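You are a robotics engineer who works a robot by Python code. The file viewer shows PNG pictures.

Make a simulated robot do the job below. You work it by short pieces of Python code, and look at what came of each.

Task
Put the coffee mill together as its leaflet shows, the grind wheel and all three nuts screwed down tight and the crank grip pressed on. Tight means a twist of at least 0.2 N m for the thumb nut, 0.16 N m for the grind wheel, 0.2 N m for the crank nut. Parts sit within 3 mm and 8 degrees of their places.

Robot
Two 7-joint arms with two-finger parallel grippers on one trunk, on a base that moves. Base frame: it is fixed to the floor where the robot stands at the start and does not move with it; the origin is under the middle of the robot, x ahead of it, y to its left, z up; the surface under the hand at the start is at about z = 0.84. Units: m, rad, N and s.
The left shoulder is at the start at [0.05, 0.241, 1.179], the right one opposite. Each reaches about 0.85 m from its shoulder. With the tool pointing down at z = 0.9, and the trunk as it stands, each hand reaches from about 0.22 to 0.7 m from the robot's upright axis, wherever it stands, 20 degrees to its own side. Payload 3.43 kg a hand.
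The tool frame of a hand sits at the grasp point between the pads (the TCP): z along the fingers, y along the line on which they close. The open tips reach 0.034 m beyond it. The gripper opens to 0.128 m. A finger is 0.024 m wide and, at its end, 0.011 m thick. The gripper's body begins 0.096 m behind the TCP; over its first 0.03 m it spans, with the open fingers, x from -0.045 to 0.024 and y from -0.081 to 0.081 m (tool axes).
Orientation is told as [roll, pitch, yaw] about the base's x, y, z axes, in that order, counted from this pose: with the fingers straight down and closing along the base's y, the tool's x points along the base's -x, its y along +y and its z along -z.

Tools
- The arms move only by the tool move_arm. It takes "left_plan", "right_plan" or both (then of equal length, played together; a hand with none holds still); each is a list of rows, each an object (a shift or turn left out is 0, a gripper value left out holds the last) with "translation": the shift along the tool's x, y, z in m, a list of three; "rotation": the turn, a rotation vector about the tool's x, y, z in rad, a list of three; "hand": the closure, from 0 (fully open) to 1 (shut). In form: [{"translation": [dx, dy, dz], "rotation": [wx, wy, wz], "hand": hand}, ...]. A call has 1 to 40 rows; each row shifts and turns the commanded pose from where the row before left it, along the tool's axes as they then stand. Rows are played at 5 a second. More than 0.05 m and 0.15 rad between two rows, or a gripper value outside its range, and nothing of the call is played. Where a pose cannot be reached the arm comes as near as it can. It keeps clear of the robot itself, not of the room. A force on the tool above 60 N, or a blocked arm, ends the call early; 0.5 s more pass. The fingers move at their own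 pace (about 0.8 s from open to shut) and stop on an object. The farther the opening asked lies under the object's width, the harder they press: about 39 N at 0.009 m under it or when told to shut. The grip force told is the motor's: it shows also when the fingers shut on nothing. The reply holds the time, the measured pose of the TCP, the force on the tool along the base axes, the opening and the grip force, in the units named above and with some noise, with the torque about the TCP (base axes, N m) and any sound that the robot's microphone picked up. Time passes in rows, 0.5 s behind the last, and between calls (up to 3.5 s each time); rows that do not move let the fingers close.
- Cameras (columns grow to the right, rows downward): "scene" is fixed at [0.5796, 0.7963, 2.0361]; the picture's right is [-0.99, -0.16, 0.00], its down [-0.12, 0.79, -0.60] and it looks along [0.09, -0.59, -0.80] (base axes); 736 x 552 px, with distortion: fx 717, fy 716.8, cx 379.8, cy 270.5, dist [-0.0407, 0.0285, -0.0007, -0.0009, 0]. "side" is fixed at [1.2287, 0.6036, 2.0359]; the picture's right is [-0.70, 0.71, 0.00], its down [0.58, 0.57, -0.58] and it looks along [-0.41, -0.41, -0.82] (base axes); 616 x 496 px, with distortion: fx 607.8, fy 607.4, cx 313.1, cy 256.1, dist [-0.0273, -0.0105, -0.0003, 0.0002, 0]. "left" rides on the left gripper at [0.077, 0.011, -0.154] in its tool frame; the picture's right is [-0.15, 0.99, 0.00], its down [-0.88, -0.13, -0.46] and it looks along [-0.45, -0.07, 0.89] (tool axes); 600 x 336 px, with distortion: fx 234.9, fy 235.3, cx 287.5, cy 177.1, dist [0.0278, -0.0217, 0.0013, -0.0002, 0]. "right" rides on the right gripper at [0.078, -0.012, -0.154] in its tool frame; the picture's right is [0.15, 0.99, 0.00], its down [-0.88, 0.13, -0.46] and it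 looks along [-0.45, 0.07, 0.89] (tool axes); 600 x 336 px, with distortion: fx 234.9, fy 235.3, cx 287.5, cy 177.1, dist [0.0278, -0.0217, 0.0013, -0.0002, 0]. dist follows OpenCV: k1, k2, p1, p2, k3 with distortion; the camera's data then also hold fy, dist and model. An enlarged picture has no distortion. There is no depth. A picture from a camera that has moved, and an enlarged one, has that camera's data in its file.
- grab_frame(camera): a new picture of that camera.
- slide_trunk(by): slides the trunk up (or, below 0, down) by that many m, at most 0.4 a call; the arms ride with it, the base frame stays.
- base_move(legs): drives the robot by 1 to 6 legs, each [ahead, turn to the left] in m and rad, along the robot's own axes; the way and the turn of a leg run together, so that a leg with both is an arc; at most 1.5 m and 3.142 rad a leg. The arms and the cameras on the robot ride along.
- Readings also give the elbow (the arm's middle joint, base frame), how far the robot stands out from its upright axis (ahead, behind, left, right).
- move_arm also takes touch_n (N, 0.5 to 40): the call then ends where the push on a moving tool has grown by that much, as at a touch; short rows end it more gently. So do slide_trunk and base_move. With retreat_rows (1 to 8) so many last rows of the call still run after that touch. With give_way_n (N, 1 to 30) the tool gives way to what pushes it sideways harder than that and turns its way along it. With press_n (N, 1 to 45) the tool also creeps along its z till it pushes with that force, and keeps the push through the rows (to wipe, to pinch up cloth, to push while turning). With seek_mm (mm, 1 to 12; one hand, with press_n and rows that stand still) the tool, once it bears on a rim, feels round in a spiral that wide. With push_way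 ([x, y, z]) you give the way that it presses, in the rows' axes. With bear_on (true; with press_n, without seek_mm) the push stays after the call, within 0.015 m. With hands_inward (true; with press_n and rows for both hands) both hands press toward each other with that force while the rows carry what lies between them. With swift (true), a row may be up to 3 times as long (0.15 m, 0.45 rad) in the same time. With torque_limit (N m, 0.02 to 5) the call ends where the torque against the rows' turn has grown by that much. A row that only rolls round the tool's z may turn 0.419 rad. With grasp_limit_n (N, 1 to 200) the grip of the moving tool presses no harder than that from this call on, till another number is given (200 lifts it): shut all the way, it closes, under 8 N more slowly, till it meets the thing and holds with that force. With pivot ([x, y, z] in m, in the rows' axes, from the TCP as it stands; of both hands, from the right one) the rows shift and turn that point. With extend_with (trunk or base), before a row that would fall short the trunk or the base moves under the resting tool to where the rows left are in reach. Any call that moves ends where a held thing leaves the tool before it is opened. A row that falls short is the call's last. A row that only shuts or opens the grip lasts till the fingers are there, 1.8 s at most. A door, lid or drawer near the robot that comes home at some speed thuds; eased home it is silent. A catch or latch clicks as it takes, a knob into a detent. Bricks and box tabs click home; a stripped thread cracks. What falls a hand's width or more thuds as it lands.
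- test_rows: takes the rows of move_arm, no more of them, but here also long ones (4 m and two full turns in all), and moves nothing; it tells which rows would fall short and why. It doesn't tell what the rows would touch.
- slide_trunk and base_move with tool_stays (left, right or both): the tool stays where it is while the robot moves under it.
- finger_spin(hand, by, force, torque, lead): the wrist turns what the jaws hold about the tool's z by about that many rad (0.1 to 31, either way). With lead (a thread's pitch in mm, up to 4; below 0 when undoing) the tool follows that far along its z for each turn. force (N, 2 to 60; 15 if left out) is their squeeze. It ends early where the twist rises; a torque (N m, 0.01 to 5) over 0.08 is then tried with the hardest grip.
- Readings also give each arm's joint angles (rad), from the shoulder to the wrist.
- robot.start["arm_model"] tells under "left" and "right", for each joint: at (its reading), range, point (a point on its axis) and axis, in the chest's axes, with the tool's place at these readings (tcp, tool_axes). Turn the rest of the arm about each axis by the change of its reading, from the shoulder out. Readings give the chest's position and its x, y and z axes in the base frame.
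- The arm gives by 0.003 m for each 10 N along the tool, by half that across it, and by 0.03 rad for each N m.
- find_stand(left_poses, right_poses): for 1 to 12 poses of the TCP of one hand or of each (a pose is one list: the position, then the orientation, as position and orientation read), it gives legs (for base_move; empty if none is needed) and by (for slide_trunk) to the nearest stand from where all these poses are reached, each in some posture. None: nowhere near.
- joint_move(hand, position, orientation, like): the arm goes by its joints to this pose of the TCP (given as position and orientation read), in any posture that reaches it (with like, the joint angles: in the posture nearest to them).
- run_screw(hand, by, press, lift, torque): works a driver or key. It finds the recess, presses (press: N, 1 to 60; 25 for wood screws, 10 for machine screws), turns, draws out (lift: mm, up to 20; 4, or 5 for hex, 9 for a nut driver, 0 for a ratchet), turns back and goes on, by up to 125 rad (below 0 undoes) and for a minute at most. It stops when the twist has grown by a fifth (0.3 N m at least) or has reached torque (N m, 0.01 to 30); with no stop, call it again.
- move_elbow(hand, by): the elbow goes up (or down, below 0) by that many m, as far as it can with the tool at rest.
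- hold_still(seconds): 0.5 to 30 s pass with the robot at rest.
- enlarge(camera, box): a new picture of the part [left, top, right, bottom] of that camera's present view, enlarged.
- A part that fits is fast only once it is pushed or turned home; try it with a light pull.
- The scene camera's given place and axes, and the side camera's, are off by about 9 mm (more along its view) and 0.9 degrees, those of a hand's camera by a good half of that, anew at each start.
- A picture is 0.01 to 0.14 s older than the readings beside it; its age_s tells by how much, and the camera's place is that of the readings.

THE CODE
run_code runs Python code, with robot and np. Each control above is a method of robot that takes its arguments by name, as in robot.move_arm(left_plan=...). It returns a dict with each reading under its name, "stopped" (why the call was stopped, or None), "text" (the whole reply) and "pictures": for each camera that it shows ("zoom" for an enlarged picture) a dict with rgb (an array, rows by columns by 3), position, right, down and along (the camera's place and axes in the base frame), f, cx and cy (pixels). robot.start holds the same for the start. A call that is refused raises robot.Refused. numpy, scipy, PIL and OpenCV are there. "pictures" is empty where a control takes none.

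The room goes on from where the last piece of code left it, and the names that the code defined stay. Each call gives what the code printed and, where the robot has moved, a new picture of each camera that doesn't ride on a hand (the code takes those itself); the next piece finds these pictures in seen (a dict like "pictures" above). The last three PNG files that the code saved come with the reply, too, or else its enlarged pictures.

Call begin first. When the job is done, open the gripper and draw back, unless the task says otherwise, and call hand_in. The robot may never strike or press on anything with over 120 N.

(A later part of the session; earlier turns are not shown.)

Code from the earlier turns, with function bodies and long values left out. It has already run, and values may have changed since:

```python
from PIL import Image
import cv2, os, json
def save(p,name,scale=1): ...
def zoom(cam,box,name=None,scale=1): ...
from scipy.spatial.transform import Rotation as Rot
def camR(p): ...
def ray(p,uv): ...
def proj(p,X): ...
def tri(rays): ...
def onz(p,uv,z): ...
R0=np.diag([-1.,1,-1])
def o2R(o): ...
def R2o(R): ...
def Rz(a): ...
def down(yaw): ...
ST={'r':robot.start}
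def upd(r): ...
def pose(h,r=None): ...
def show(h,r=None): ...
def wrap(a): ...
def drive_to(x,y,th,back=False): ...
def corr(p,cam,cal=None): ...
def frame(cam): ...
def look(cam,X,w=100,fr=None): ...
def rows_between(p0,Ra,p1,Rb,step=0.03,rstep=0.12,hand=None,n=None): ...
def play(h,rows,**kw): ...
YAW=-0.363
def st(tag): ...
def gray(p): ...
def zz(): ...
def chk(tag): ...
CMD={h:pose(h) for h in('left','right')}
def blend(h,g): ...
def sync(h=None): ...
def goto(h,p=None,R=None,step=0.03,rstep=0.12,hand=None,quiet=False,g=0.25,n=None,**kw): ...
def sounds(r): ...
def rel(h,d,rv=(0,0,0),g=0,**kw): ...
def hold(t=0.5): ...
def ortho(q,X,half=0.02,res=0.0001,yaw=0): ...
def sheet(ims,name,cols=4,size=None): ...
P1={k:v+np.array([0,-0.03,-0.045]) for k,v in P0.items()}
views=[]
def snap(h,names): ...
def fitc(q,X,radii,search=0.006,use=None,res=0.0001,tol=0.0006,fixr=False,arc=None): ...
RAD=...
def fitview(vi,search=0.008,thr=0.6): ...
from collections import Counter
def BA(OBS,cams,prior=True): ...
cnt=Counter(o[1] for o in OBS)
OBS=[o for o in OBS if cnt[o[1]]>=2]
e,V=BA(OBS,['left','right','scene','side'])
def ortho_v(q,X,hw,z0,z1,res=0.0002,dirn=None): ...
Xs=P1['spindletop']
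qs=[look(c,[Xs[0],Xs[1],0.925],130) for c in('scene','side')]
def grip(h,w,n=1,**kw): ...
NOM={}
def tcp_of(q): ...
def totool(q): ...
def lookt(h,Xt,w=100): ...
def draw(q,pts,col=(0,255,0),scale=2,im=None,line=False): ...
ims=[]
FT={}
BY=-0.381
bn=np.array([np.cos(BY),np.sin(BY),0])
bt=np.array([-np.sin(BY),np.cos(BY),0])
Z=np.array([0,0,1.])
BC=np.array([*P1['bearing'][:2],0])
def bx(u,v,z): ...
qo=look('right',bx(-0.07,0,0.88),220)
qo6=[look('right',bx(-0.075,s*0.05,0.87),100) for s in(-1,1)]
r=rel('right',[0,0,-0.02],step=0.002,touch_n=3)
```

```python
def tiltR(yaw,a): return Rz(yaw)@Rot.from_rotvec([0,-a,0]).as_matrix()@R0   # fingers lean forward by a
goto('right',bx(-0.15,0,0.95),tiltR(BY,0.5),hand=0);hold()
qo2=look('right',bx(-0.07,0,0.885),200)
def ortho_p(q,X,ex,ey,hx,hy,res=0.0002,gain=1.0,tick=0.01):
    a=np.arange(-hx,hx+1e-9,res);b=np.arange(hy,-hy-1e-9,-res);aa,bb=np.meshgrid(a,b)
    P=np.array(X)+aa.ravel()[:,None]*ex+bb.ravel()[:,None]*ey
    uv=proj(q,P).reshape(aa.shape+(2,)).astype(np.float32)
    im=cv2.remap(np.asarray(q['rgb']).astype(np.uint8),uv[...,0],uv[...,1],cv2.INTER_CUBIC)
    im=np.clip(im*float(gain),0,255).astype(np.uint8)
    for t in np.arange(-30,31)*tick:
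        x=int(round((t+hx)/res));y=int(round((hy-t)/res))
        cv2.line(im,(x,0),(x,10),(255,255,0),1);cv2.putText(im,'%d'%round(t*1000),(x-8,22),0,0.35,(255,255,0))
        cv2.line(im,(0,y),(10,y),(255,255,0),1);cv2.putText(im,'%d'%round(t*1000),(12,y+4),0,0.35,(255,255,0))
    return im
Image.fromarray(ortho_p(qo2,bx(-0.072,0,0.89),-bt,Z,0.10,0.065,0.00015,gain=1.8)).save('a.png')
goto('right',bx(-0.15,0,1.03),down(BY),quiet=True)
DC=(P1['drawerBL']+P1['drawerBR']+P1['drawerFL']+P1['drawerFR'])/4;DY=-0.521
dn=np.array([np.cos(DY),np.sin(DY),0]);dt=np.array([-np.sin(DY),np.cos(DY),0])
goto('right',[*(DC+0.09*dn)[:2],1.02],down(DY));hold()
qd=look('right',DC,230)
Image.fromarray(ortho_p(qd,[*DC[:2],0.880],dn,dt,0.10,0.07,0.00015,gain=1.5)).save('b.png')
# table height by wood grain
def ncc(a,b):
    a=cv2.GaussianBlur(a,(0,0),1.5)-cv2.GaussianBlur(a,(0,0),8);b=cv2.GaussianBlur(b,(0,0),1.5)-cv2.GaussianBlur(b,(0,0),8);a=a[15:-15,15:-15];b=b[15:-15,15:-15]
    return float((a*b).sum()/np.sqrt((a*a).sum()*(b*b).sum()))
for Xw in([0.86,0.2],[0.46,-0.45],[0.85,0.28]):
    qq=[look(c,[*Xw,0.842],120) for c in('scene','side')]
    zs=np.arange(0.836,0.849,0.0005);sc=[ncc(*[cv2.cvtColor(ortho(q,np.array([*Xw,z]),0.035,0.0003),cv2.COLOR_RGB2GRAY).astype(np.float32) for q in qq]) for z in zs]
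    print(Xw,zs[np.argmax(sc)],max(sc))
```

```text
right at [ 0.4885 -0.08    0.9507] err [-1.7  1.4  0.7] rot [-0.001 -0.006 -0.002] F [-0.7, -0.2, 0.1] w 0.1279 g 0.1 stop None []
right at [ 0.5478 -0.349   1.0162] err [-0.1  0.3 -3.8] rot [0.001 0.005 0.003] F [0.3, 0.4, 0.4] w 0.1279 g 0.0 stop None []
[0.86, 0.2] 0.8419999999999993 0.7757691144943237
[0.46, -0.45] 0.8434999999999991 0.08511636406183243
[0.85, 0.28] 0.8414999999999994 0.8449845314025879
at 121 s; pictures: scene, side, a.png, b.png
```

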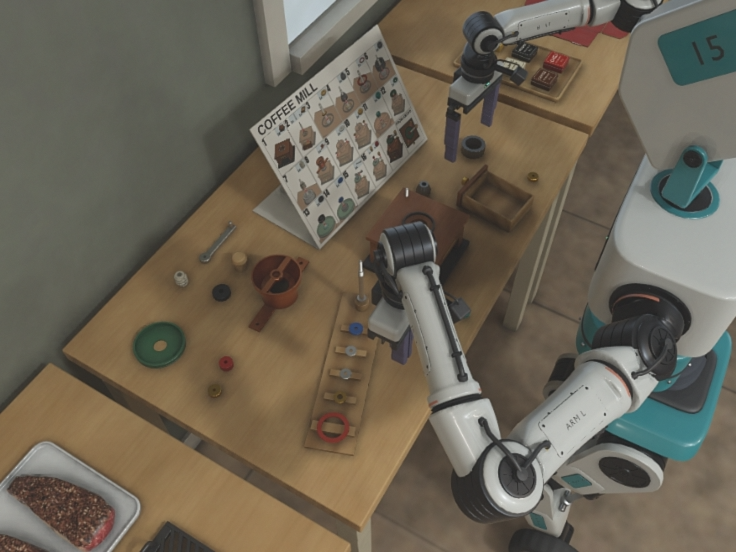

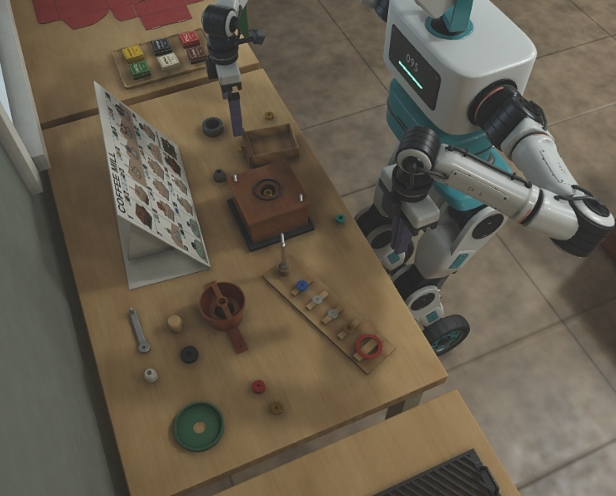

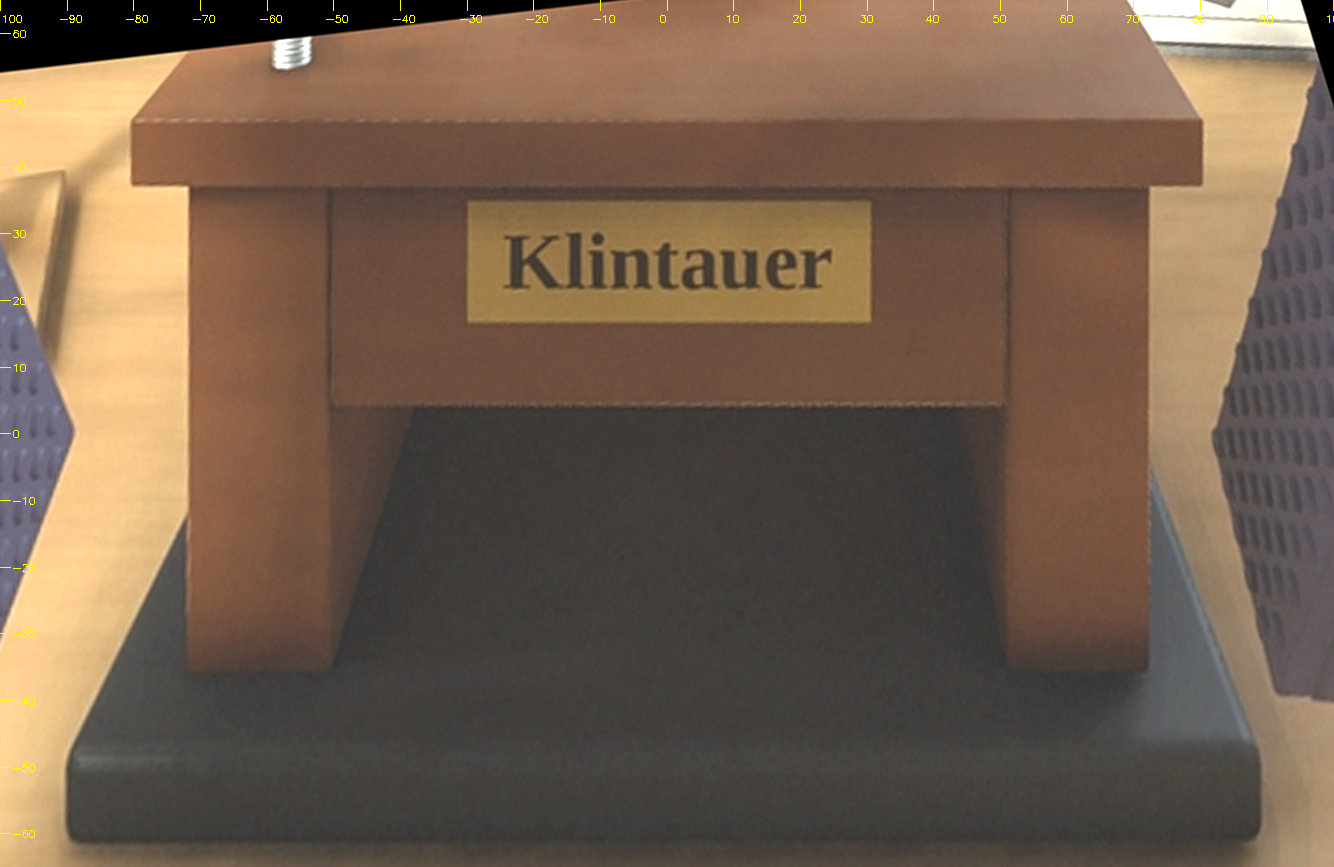

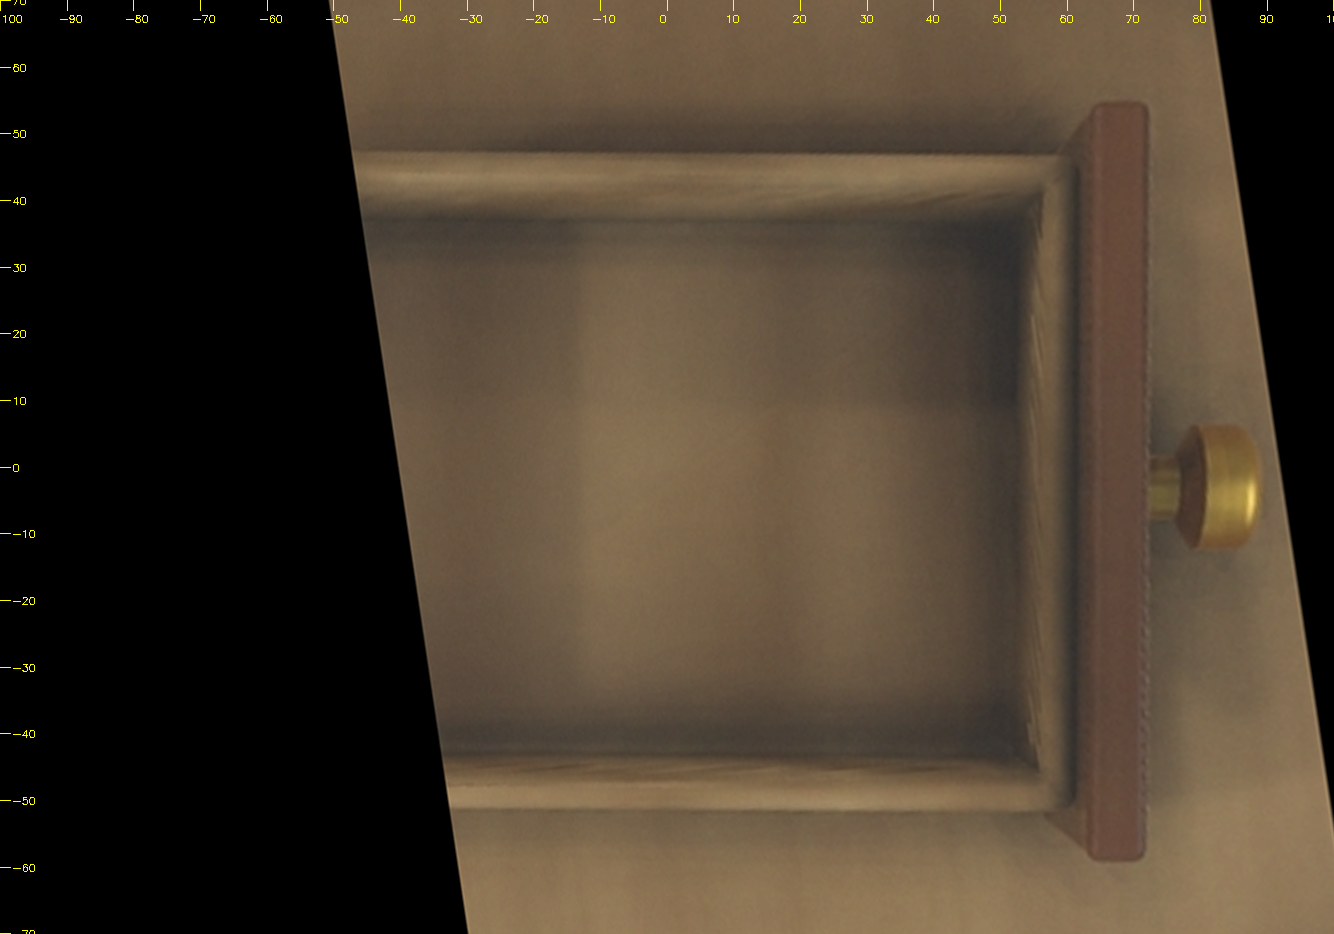

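```python
ZT=0.842;TIP=0.032
def yawof(R): return float(np.arctan2(*(R@R0)[[1,0],0]))
def turn(h,dyaw,p=None,rstep=0.14,**kw):
    n=int(np.ceil(abs(dyaw)/2.0));p0,Ra=CMD[h];y0=yawof(Ra);p=p0 if p is None else np.array(p,float)
    for i in range(1,n+1):
        r=goto(h,p0+(p-p0)*i/n,down(y0+dyaw*i/n),rstep=rstep,quiet=i<n,**kw)
        if r['stopped']: break
    return r
def settle(h,p=None,R=None,n=2):
    p=CMD[h][0] if p is None else p;R=CMD[h][1] if R is None else R
    for i in range(n): r=goto(h,p,R,quiet=i<n-1)
    return r
DY=-0.526;dn=np.array([np.cos(DY),np.sin(DY),0]);dt=np.array([-np.sin(DY),np.cos(DY),0])
G=DC+0.040*dn-0.0021*dt
turn('right',-np.pi+DY-yawof(CMD['right'][1]),[*G[:2],1.0])
goto('right',[*G[:2],0.93],down(DY-np.pi));hold()
qd2=look('right',[*G[:2],0.88],240)
im=ortho_p(qd2,[*CMD['right'][0][:2],0.880],dn,dt,0.12,0.07,0.0002,gain=1.5);Image.fromarray(im).save('b.png')
save(frame('right'),'a.png',2)
```

```text
right at [ 0.503  -0.3258  0.9995] err [-0.4  0.6 -0.5] rot [-0.001 -0.003  0.003] F [0.5, -0.4, 0.6] w 0.1279 g 0.1 stop None []
right at [ 0.5025 -0.3258  0.9291] err [-0.9  0.6 -0.9] rot [-0.    -0.001  0.006] F [0.2, -0.3, 0.3] w 0.1279 g 0.1 stop None []
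at 128 s; pictures: scene, side, b.png, a.png
```

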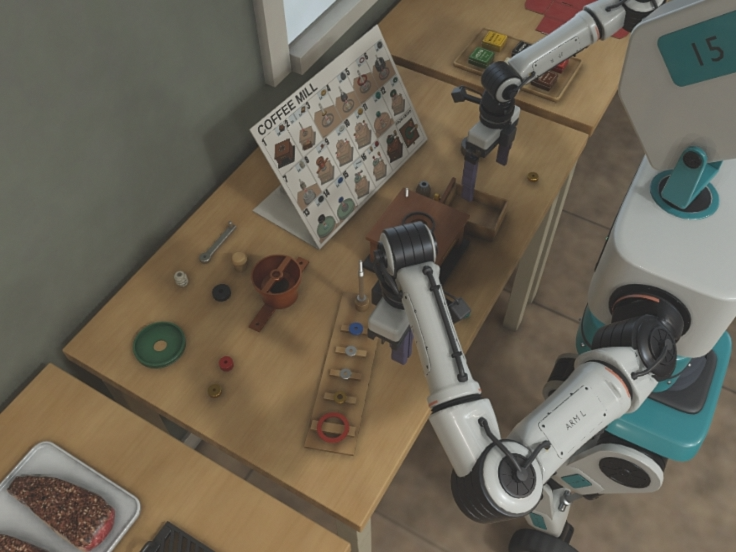

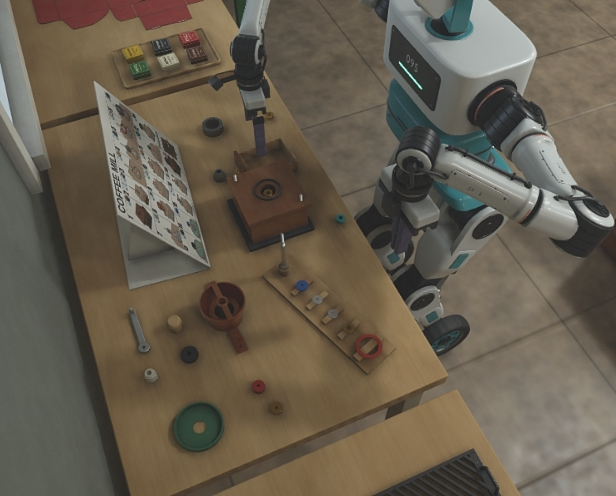

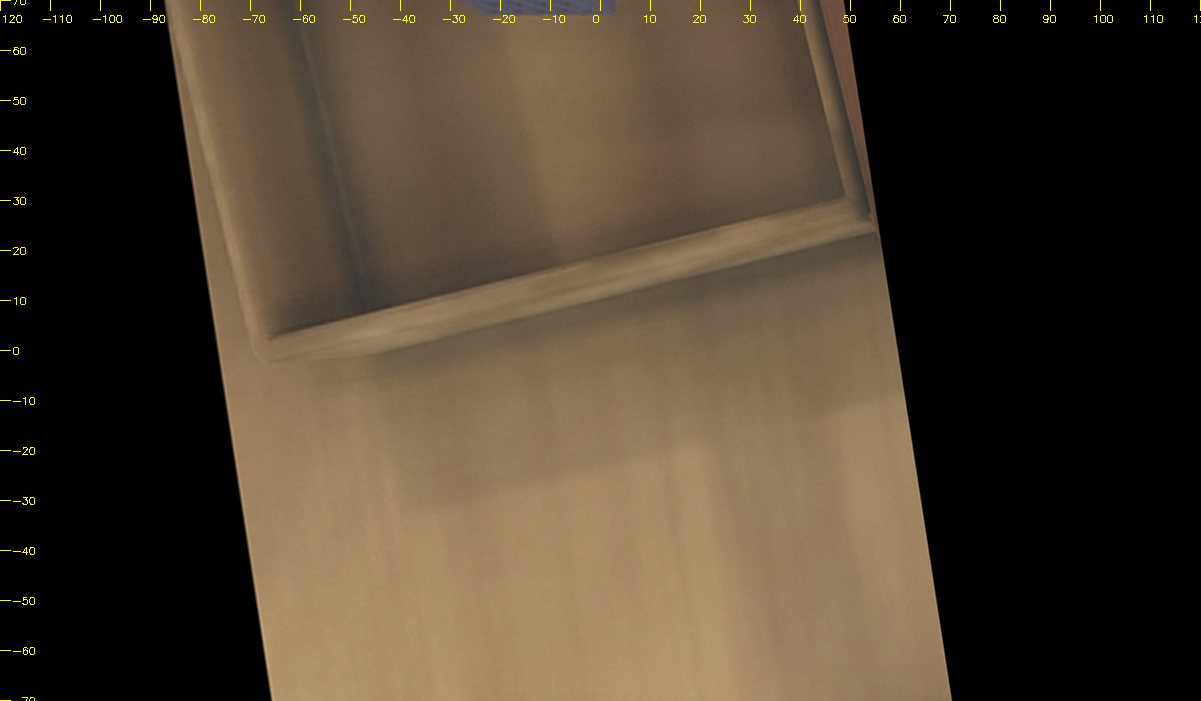

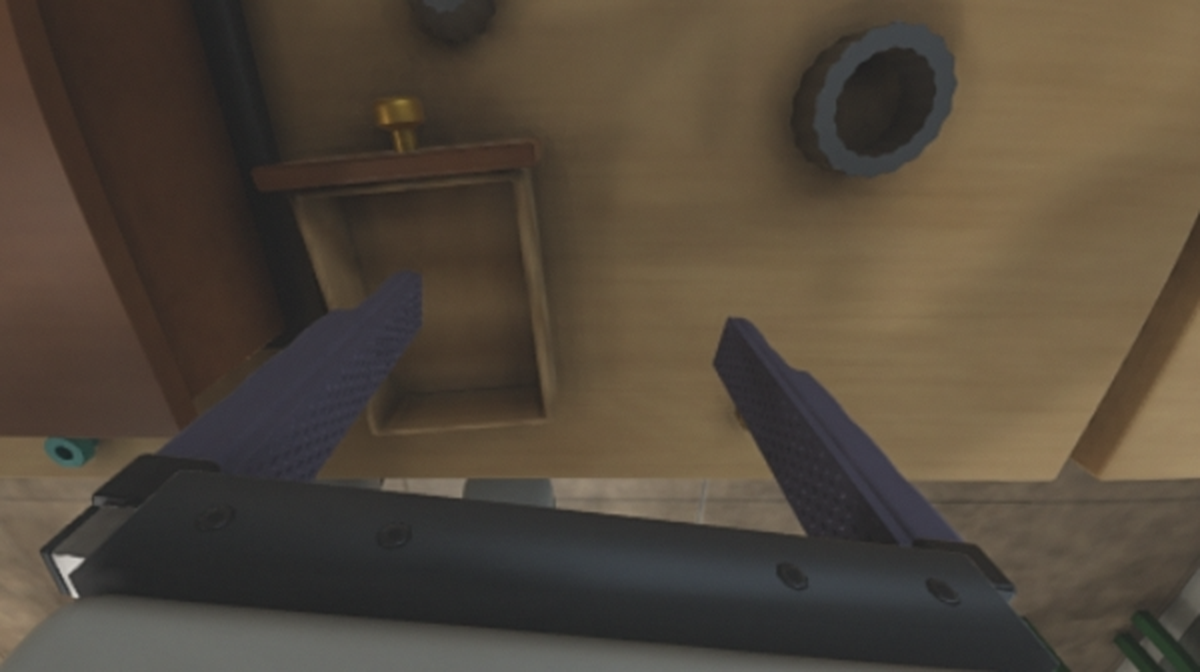

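```python
print(ST['r']['text'])
LOG=[]
def upd(r):
    if 'left_position' in r: ST['r']=r; LOG.append(r['text'])
    return r
rel('right',[0,0,0.08]);hold()
save(frame('right'),'a.png',2)
qs=[look(c,[0.53,-0.27,0.87],200) for c in('scene','side')]
save(qs[0],'b.png',1.6);save(qs[1],'c.png',1.6)
for k in ['bearing','blue','w1','w2','brass','redring','teal','nutR','rednut','nutL','wheel','worm','lid','hopper','crankhub']:
    f=fitc(look('side',P1[k],100),P1[k],RAD[k],use=[0],search=0.005);print(k,np.round((f['X']-P1[k])*1000,1),round(f['good'],2))
```

```text
clock: 128.5
left_position: [0.6205, 0.2395, 1.1]
left_orientation: [0.002, -0.001, -0.361]
left_contact_force: [-0.1, 0.3, 0.5]
left_mean force: [-0.19, 0.22, 0.29]
left_torque: [-0.01, -0.01, -0.02]
left_width: 0.0032
left_finger_force: 0.1
left_joint angles: [2.187, 1.264, -1.74, 2.002, 1.92, -1.869, 0.771]
left_elbow: [0.4838, 0.4901, 1.2418]
right_position: [0.5026, -0.3258, 0.9295]
right_orientation: [0.0, 0.001, 2.622]
right_contact_force: [-0.4, -0.6, 0.2]
right_mean force: [0.23, -0.06, 0.09]
right_torque: [-0.02, -0.02, 0.03]
right_width: 0.1279
right_finger_force: 0.1
right_joint angles: [2.019, 0.764, -2.194, 1.854, -1.332, 1.203, 1.107]
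right_elbow: [0.2574, -0.4665, 1.2678]
trunk travel left (down, up): [-0.351, 0.05]
robot x, y, heading: [0.1616, 0.0425, -0.361]
stands out: [0.548, 0.28, 0.595, 0.517]
chest position: [0.1617, 0.0435, 1.177]
chest axes: [[0.937, -0.3495, 0.0], [0.3495, 0.937, 0.0], [0.0, 0.0, 1.0]]
right at [ 0.5037 -0.3266  1.011 ] err [ 0.5 -0.3  1.2] rot [ 0.    -0.003  0.005] F [-0.1, -0.3, 0.8] w 0.1279 g 0.1 stop None []
bearing [0.  0.1 0. ] 0.98
blue [0.1 0.  0. ] 0.98
w1 [ 0. -0.  0.] 1.0
w2 [-0. -0.  0.] 1.0
brass [ 0.1 -0.   0. ] 1.0
redring [-0. -0.  0.] 0.92
teal [-0.1 -0.1  0. ] 1.0
nutR [0. 0. 0.] 1.0
rednut [0. 0. 0.] 1.0
nutL [-0.  -0.1  0. ] 1.0
wheel [-0.  -0.1  0. ] 0.88
worm [-0.  -0.1  0. ] 1.0
lid [-0.3 -0.3  0. ] 0.92
hopper [-0.   0.1  0. ] 1.0
crankhub [-0. -0.  0.] 1.0
at 130 s; pictures: scene, side, a.png, b.png, c.png
```

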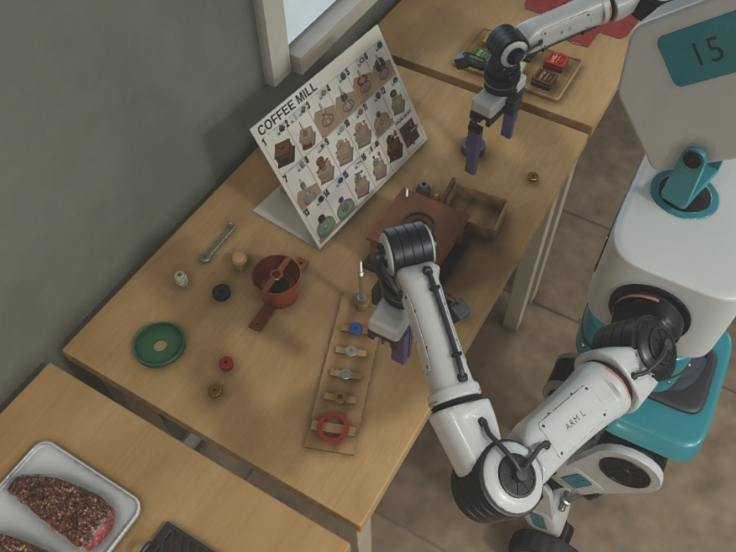

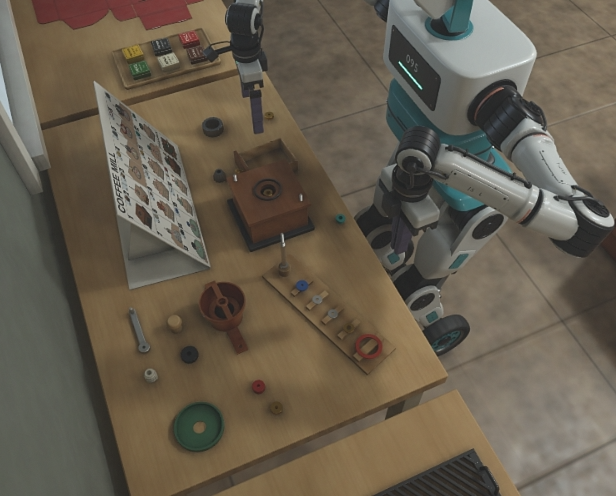

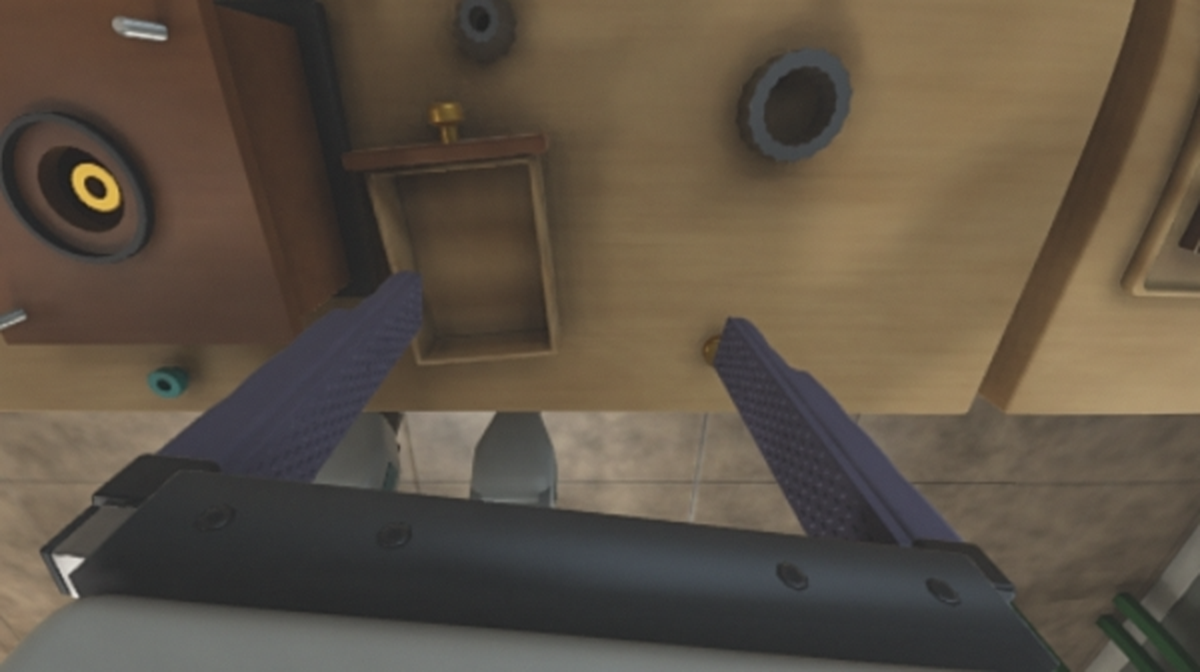

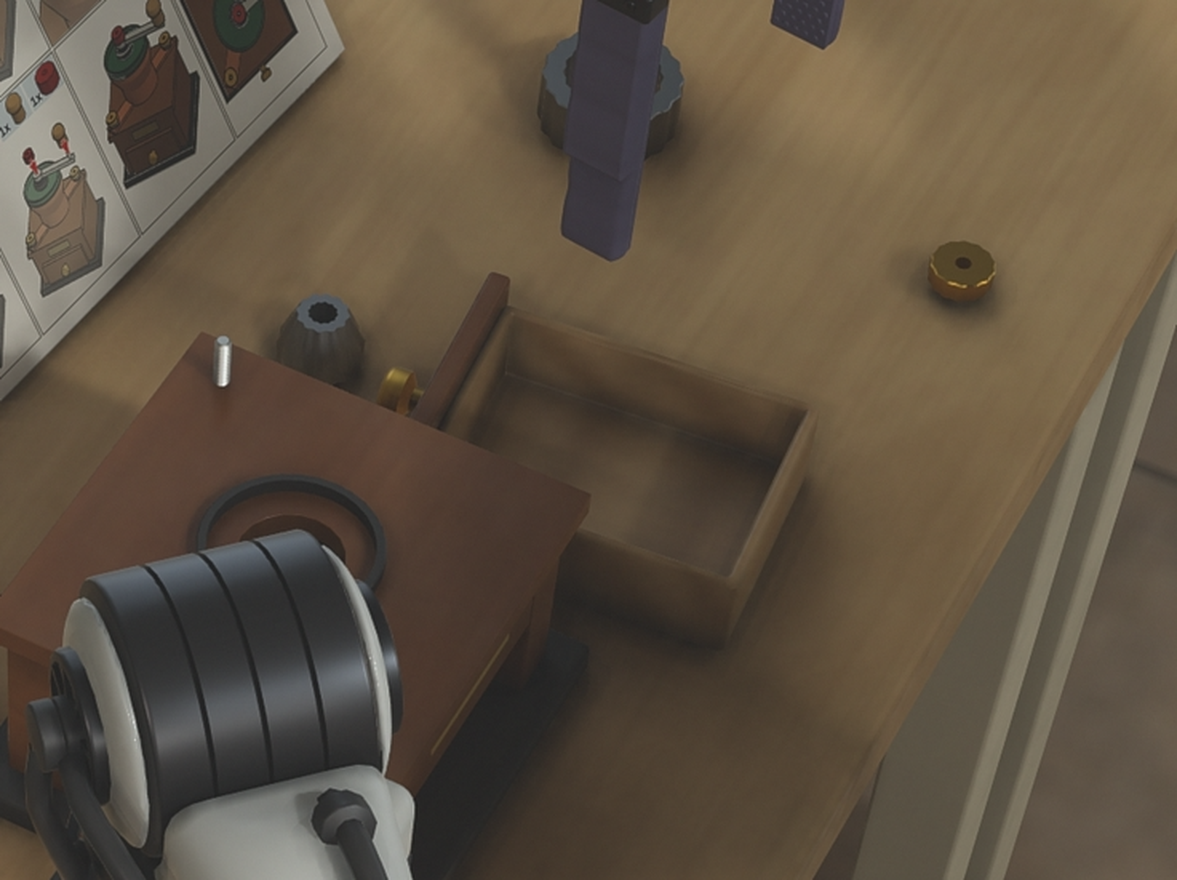

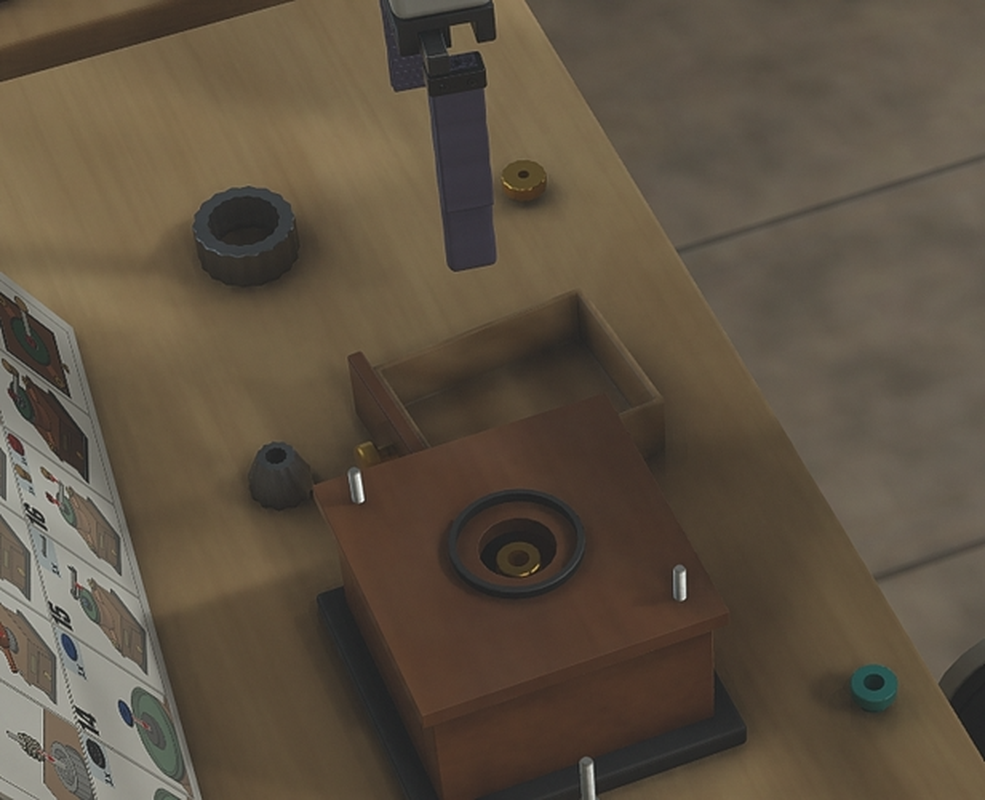

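```python
goto('right',[0.50,-0.25,1.03],down(-0.32-np.pi));hold()
q=look('right',[0.52,-0.26,0.88],300)
DY=-0.316;dn=np.array([np.cos(DY),np.sin(DY),0]);dt=np.array([-np.sin(DY),np.cos(DY),0])
X0=np.array([0.515,-0.26,0.880])
Image.fromarray(ortho_p(q,X0,dn,dt,0.12,0.10,0.0002,gain=1.5)).save('b.png')
print([(X0-BC)@bn,(X0-BC)@bt])
```

```text
right at [ 0.4994 -0.2496  1.0315] err [-0.6  0.4  1.5] rot [ 0.001 -0.     0.004] F [-0.4, -0.4, 0.7] w 0.1279 g 0.1 stop None []
[np.float64(-0.06058171717600722), np.float64(-0.156599199408056)]
at 132 s; pictures: scene, side, b.png
```

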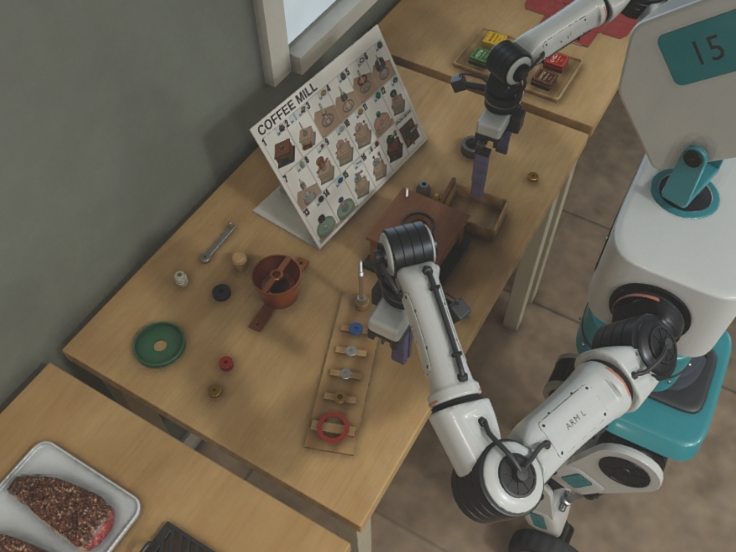

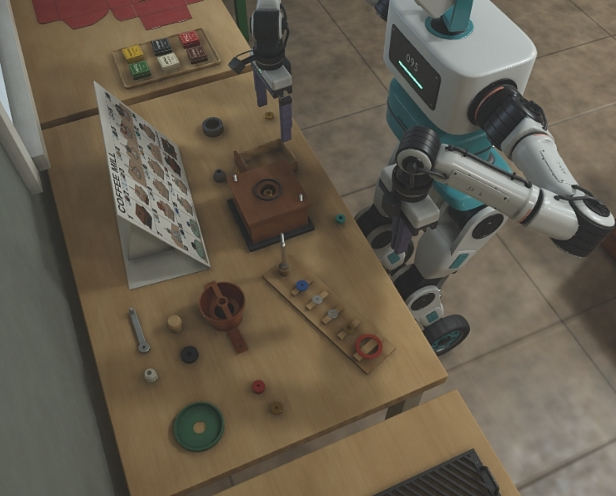

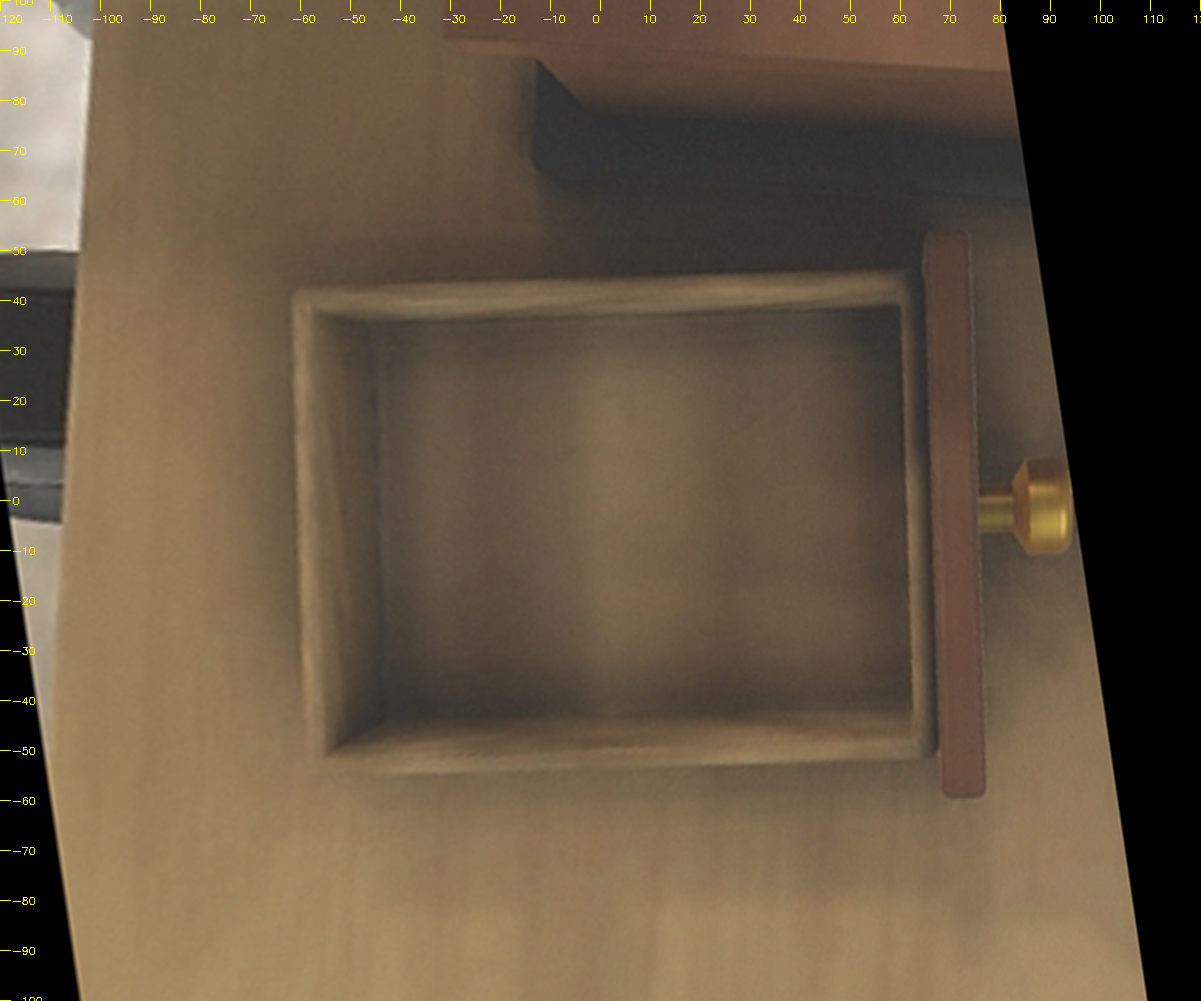

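```python
G=X0+0.043*dn-0.0030*dt
DY=-0.287;dn=np.array([np.cos(DY),np.sin(DY),0]);dt=np.array([-np.sin(DY),np.cos(DY),0])
print((G-BC)@bt)
grip('right',0.110)
goto('right',[*G[:2],1.0],down(DY-np.pi));settle('right')
goto('right',[*G[:2],0.93],step=0.005,touch_n=4);hold()
q=look('right',[*G[:2],0.88],260)
Image.fromarray(ortho_p(q,[*tcp_of(q)[0][:2],0.880],dn,dt,0.12,0.09,0.0002,gain=1.5)).save('b.png');print(tcp_of(q)[0],G)
```

```text
-0.15679983186917418
right at [ 0.5538 -0.276   1.0015] err [-1.1  0.2  1.5] rot [ 0.004  0.006 -0.003] F [-0.1, 0.0, 0.1] w 0.11 g 0.0 stop None []
right at [ 0.5537 -0.277   1.0005] err [-1.  -0.8  0.1] rot [ 0.002  0.002 -0.002] F [0.0, 0.2, -0.2] w 0.11 g 0.0 stop None []
right at [ 0.5558 -0.2764  0.9304] err [ 0.9 -0.2  0.4] rot [ 0.002  0.001 -0.001] F [0.8, 0.1, 0.0] w 0.11 g 0.0 stop None []
[ 0.5536 -0.2766  0.9294] [ 0.5549 -0.2762  0.88  ]
at 138 s; pictures: scene, side, b.png
```

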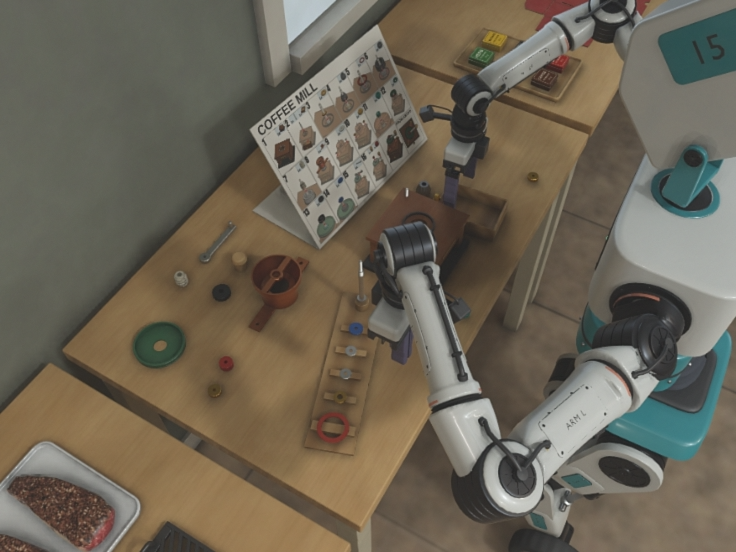

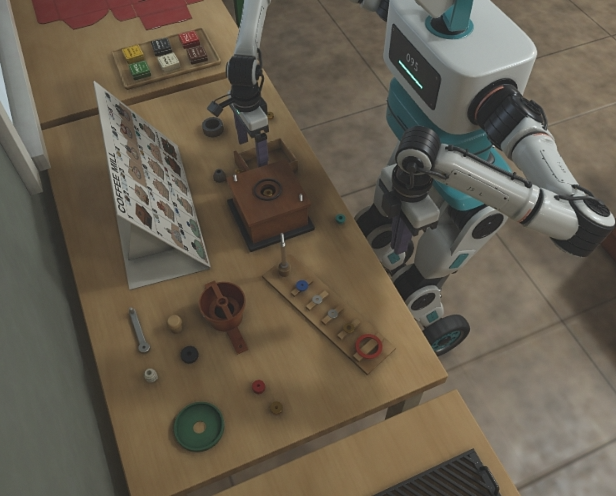

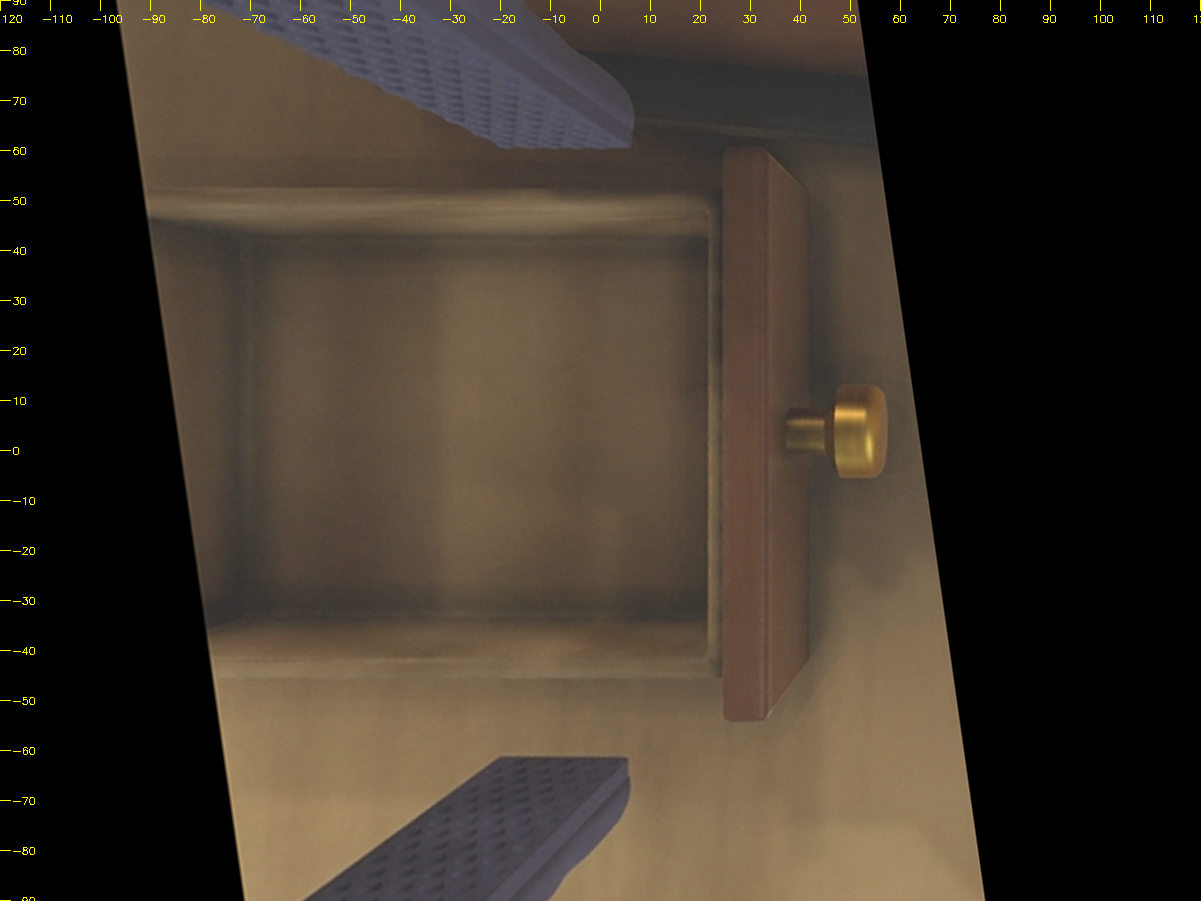

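```python
rel('right',0.0032*dt+0.005*dn)
r=rel('right',[0,0,0.887-0.93],step=0.004,touch_n=4)
if not r['stopped']:
    r=grip('right',0,grasp_limit_n=35);hold();show('right')
    rel('right',[0,0,0.01],step=0.005);hold(1);print(ST['r']['right_mean force'])
    rel('right',-0.02*dt+[0,0,0.03],step=0.01)
    rel('right',-0.02*dt+[0,0,0.09],step=0.02);hold()
    qt=totool(lookt('right',[-0.02,0,0.0],300))
    Image.fromarray(ortho_p(qt,[0,0,0.007],np.array([1.,0,0]),np.array([0,-1.,0]),0.12,0.09,0.0002,gain=1.5)).save('b.png')
```

```text
right at [ 0.5604 -0.2764  0.9289] err [-0.5 -1.8 -1.2] rot [ 0.002  0.003 -0.003] F [-0.1, 0.2, 0.2] w 0.11 g 0.0 stop None []
right at [ 0.5612 -0.2738  0.8853] err [ 0.3  0.8 -1.8] rot [ 0.001  0.001 -0.001] F [0.8, -0.3, -0.1] w 0.11 g 0.0 stop None []
right p [ 0.5612 -0.2738  0.8852] o [-0.001 -0.004  2.852] F [0.1, -1.0, 0.3] T [0.02, 0.06, -0.01] w 0.0984 g 34.5 stop None
right at [ 0.5601 -0.2742  0.8978] err [-0.8  0.4  0.7] rot [ 0.001 -0.002 -0.001] F [0.4, -0.1, -1.2] w 0.0984 g 34.4 stop None []
[-0.23, -0.36, -1.43]
right at [ 0.556  -0.2932  0.9265] err [ 0.8  0.6 -0.6] rot [ 0.002 -0.    -0.001] F [-0.4, 0.6, -0.4] w 0.0984 g 34.5 stop None []
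right at [ 0.5503 -0.3131  1.0161] err [ 0.8 -0.1 -1. ] rot [ 0.001 -0.004  0.001] F [0.0, -0.2, -1.8] w 0.0984 g 34.6 stop None []
at 148 s; pictures: scene, side, b.png
```

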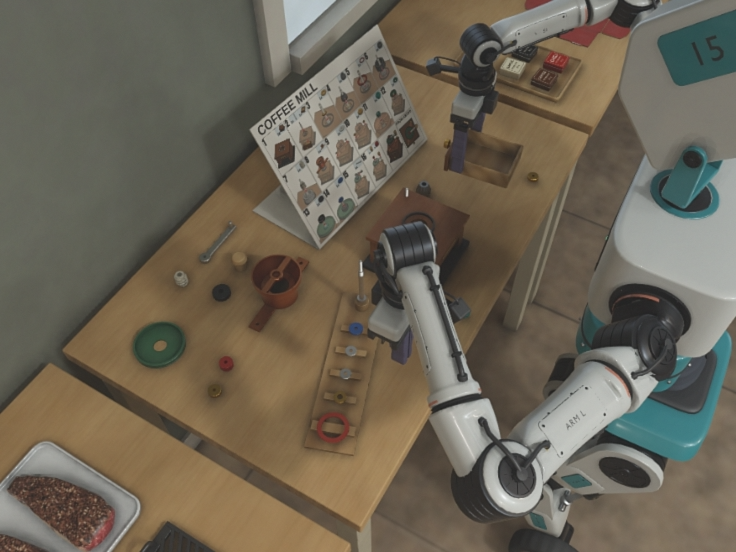

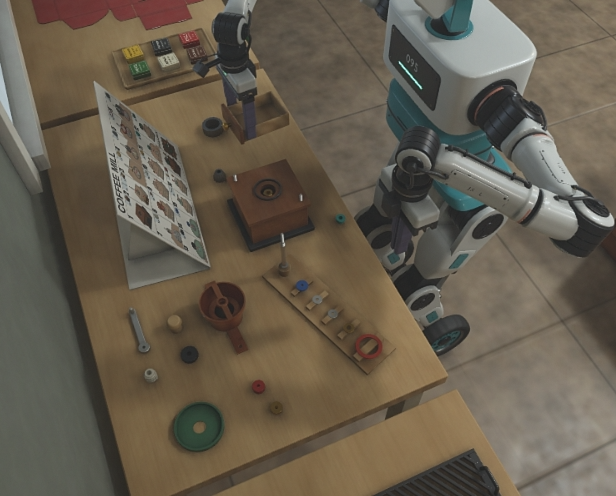

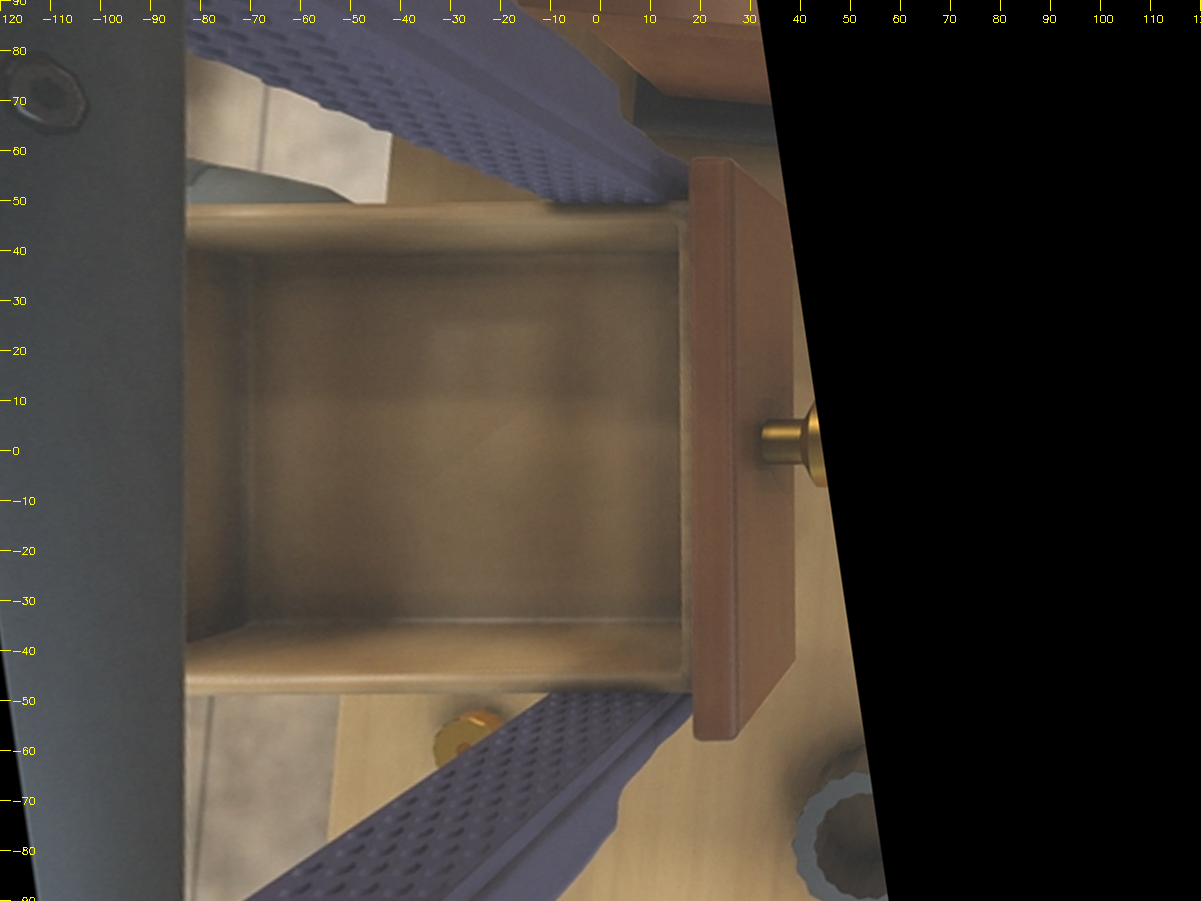

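```python
goto('right',[0.47,-0.30,1.03])
turn('right',wrap(BY-yawof(CMD['right'][1]))%(2*np.pi),rstep=0.1)
goto('right',bx(-0.205,0,1.02),down(BY))
goto('right',bx(-0.205,0,0.93),down(BY))
goto('right',bx(-0.198,0,0.9005),down(BY),step=0.004,touch_n=3);settle('right');hold()
goto('left',bx(-0.10,0.24,1.03),down(BY-1.2),hand=0);hold()
save(frame('left'),'a.png',2)
ql=look('left',bx(-0.08,0.049,0.875),100);save(ql,'b.png',2)
save(frame('right'),'c.png',2)
```

```text
right at [ 0.4695 -0.3012  1.0276] err [-0.5 -1.2 -2.4] rot [ 0.001 -0.004 -0.001] F [-0.4, 0.2, -1.7] w 0.0984 g 34.7 stop None []
right at [ 0.47   -0.3007  1.0285] err [ 0.1 -0.4 -0.9] rot [-0.006 -0.002  0.004] F [0.9, 0.6, -1.6] w 0.0984 g 34.7 stop None []
right at [ 0.4393 -0.0605  1.0194] err [ 0.1  0.4 -0.6] rot [-0.003  0.001 -0.001] F [-0.2, 0.1, -1.4] w 0.0984 g 34.3 stop None []
right at [ 0.4405 -0.0624  0.9285] err [ 1.3 -1.5 -1.5] rot [-0.    -0.003 -0.002] F [-0.2, 0.0, -1.7] w 0.0984 g 34.5 stop None []
right at [ 0.4453 -0.0634  0.9011] err [-0.4  0.1  0.6] rot [ 0.    -0.002 -0.002] F [-0.4, -0.8, -0.9] w 0.0984 g 34.5 stop None []
right at [ 0.4453 -0.0634  0.9012] err [-0.3  0.1  0.6] rot [-0.    -0.003 -0.001] F [0.3, 0.5, -0.8] w 0.0984 g 35.1 stop None []
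left at [0.6271 0.1219 1.03  ] err [ 1.2 -0.9  0. ] rot [-0.003 -0.002  0.   ] F [-0.1, 0.2, 0.7] w 0.1279 g 0.1 stop None []
at 166 s; pictures: scene, side, a.png, b.png, c.png
```

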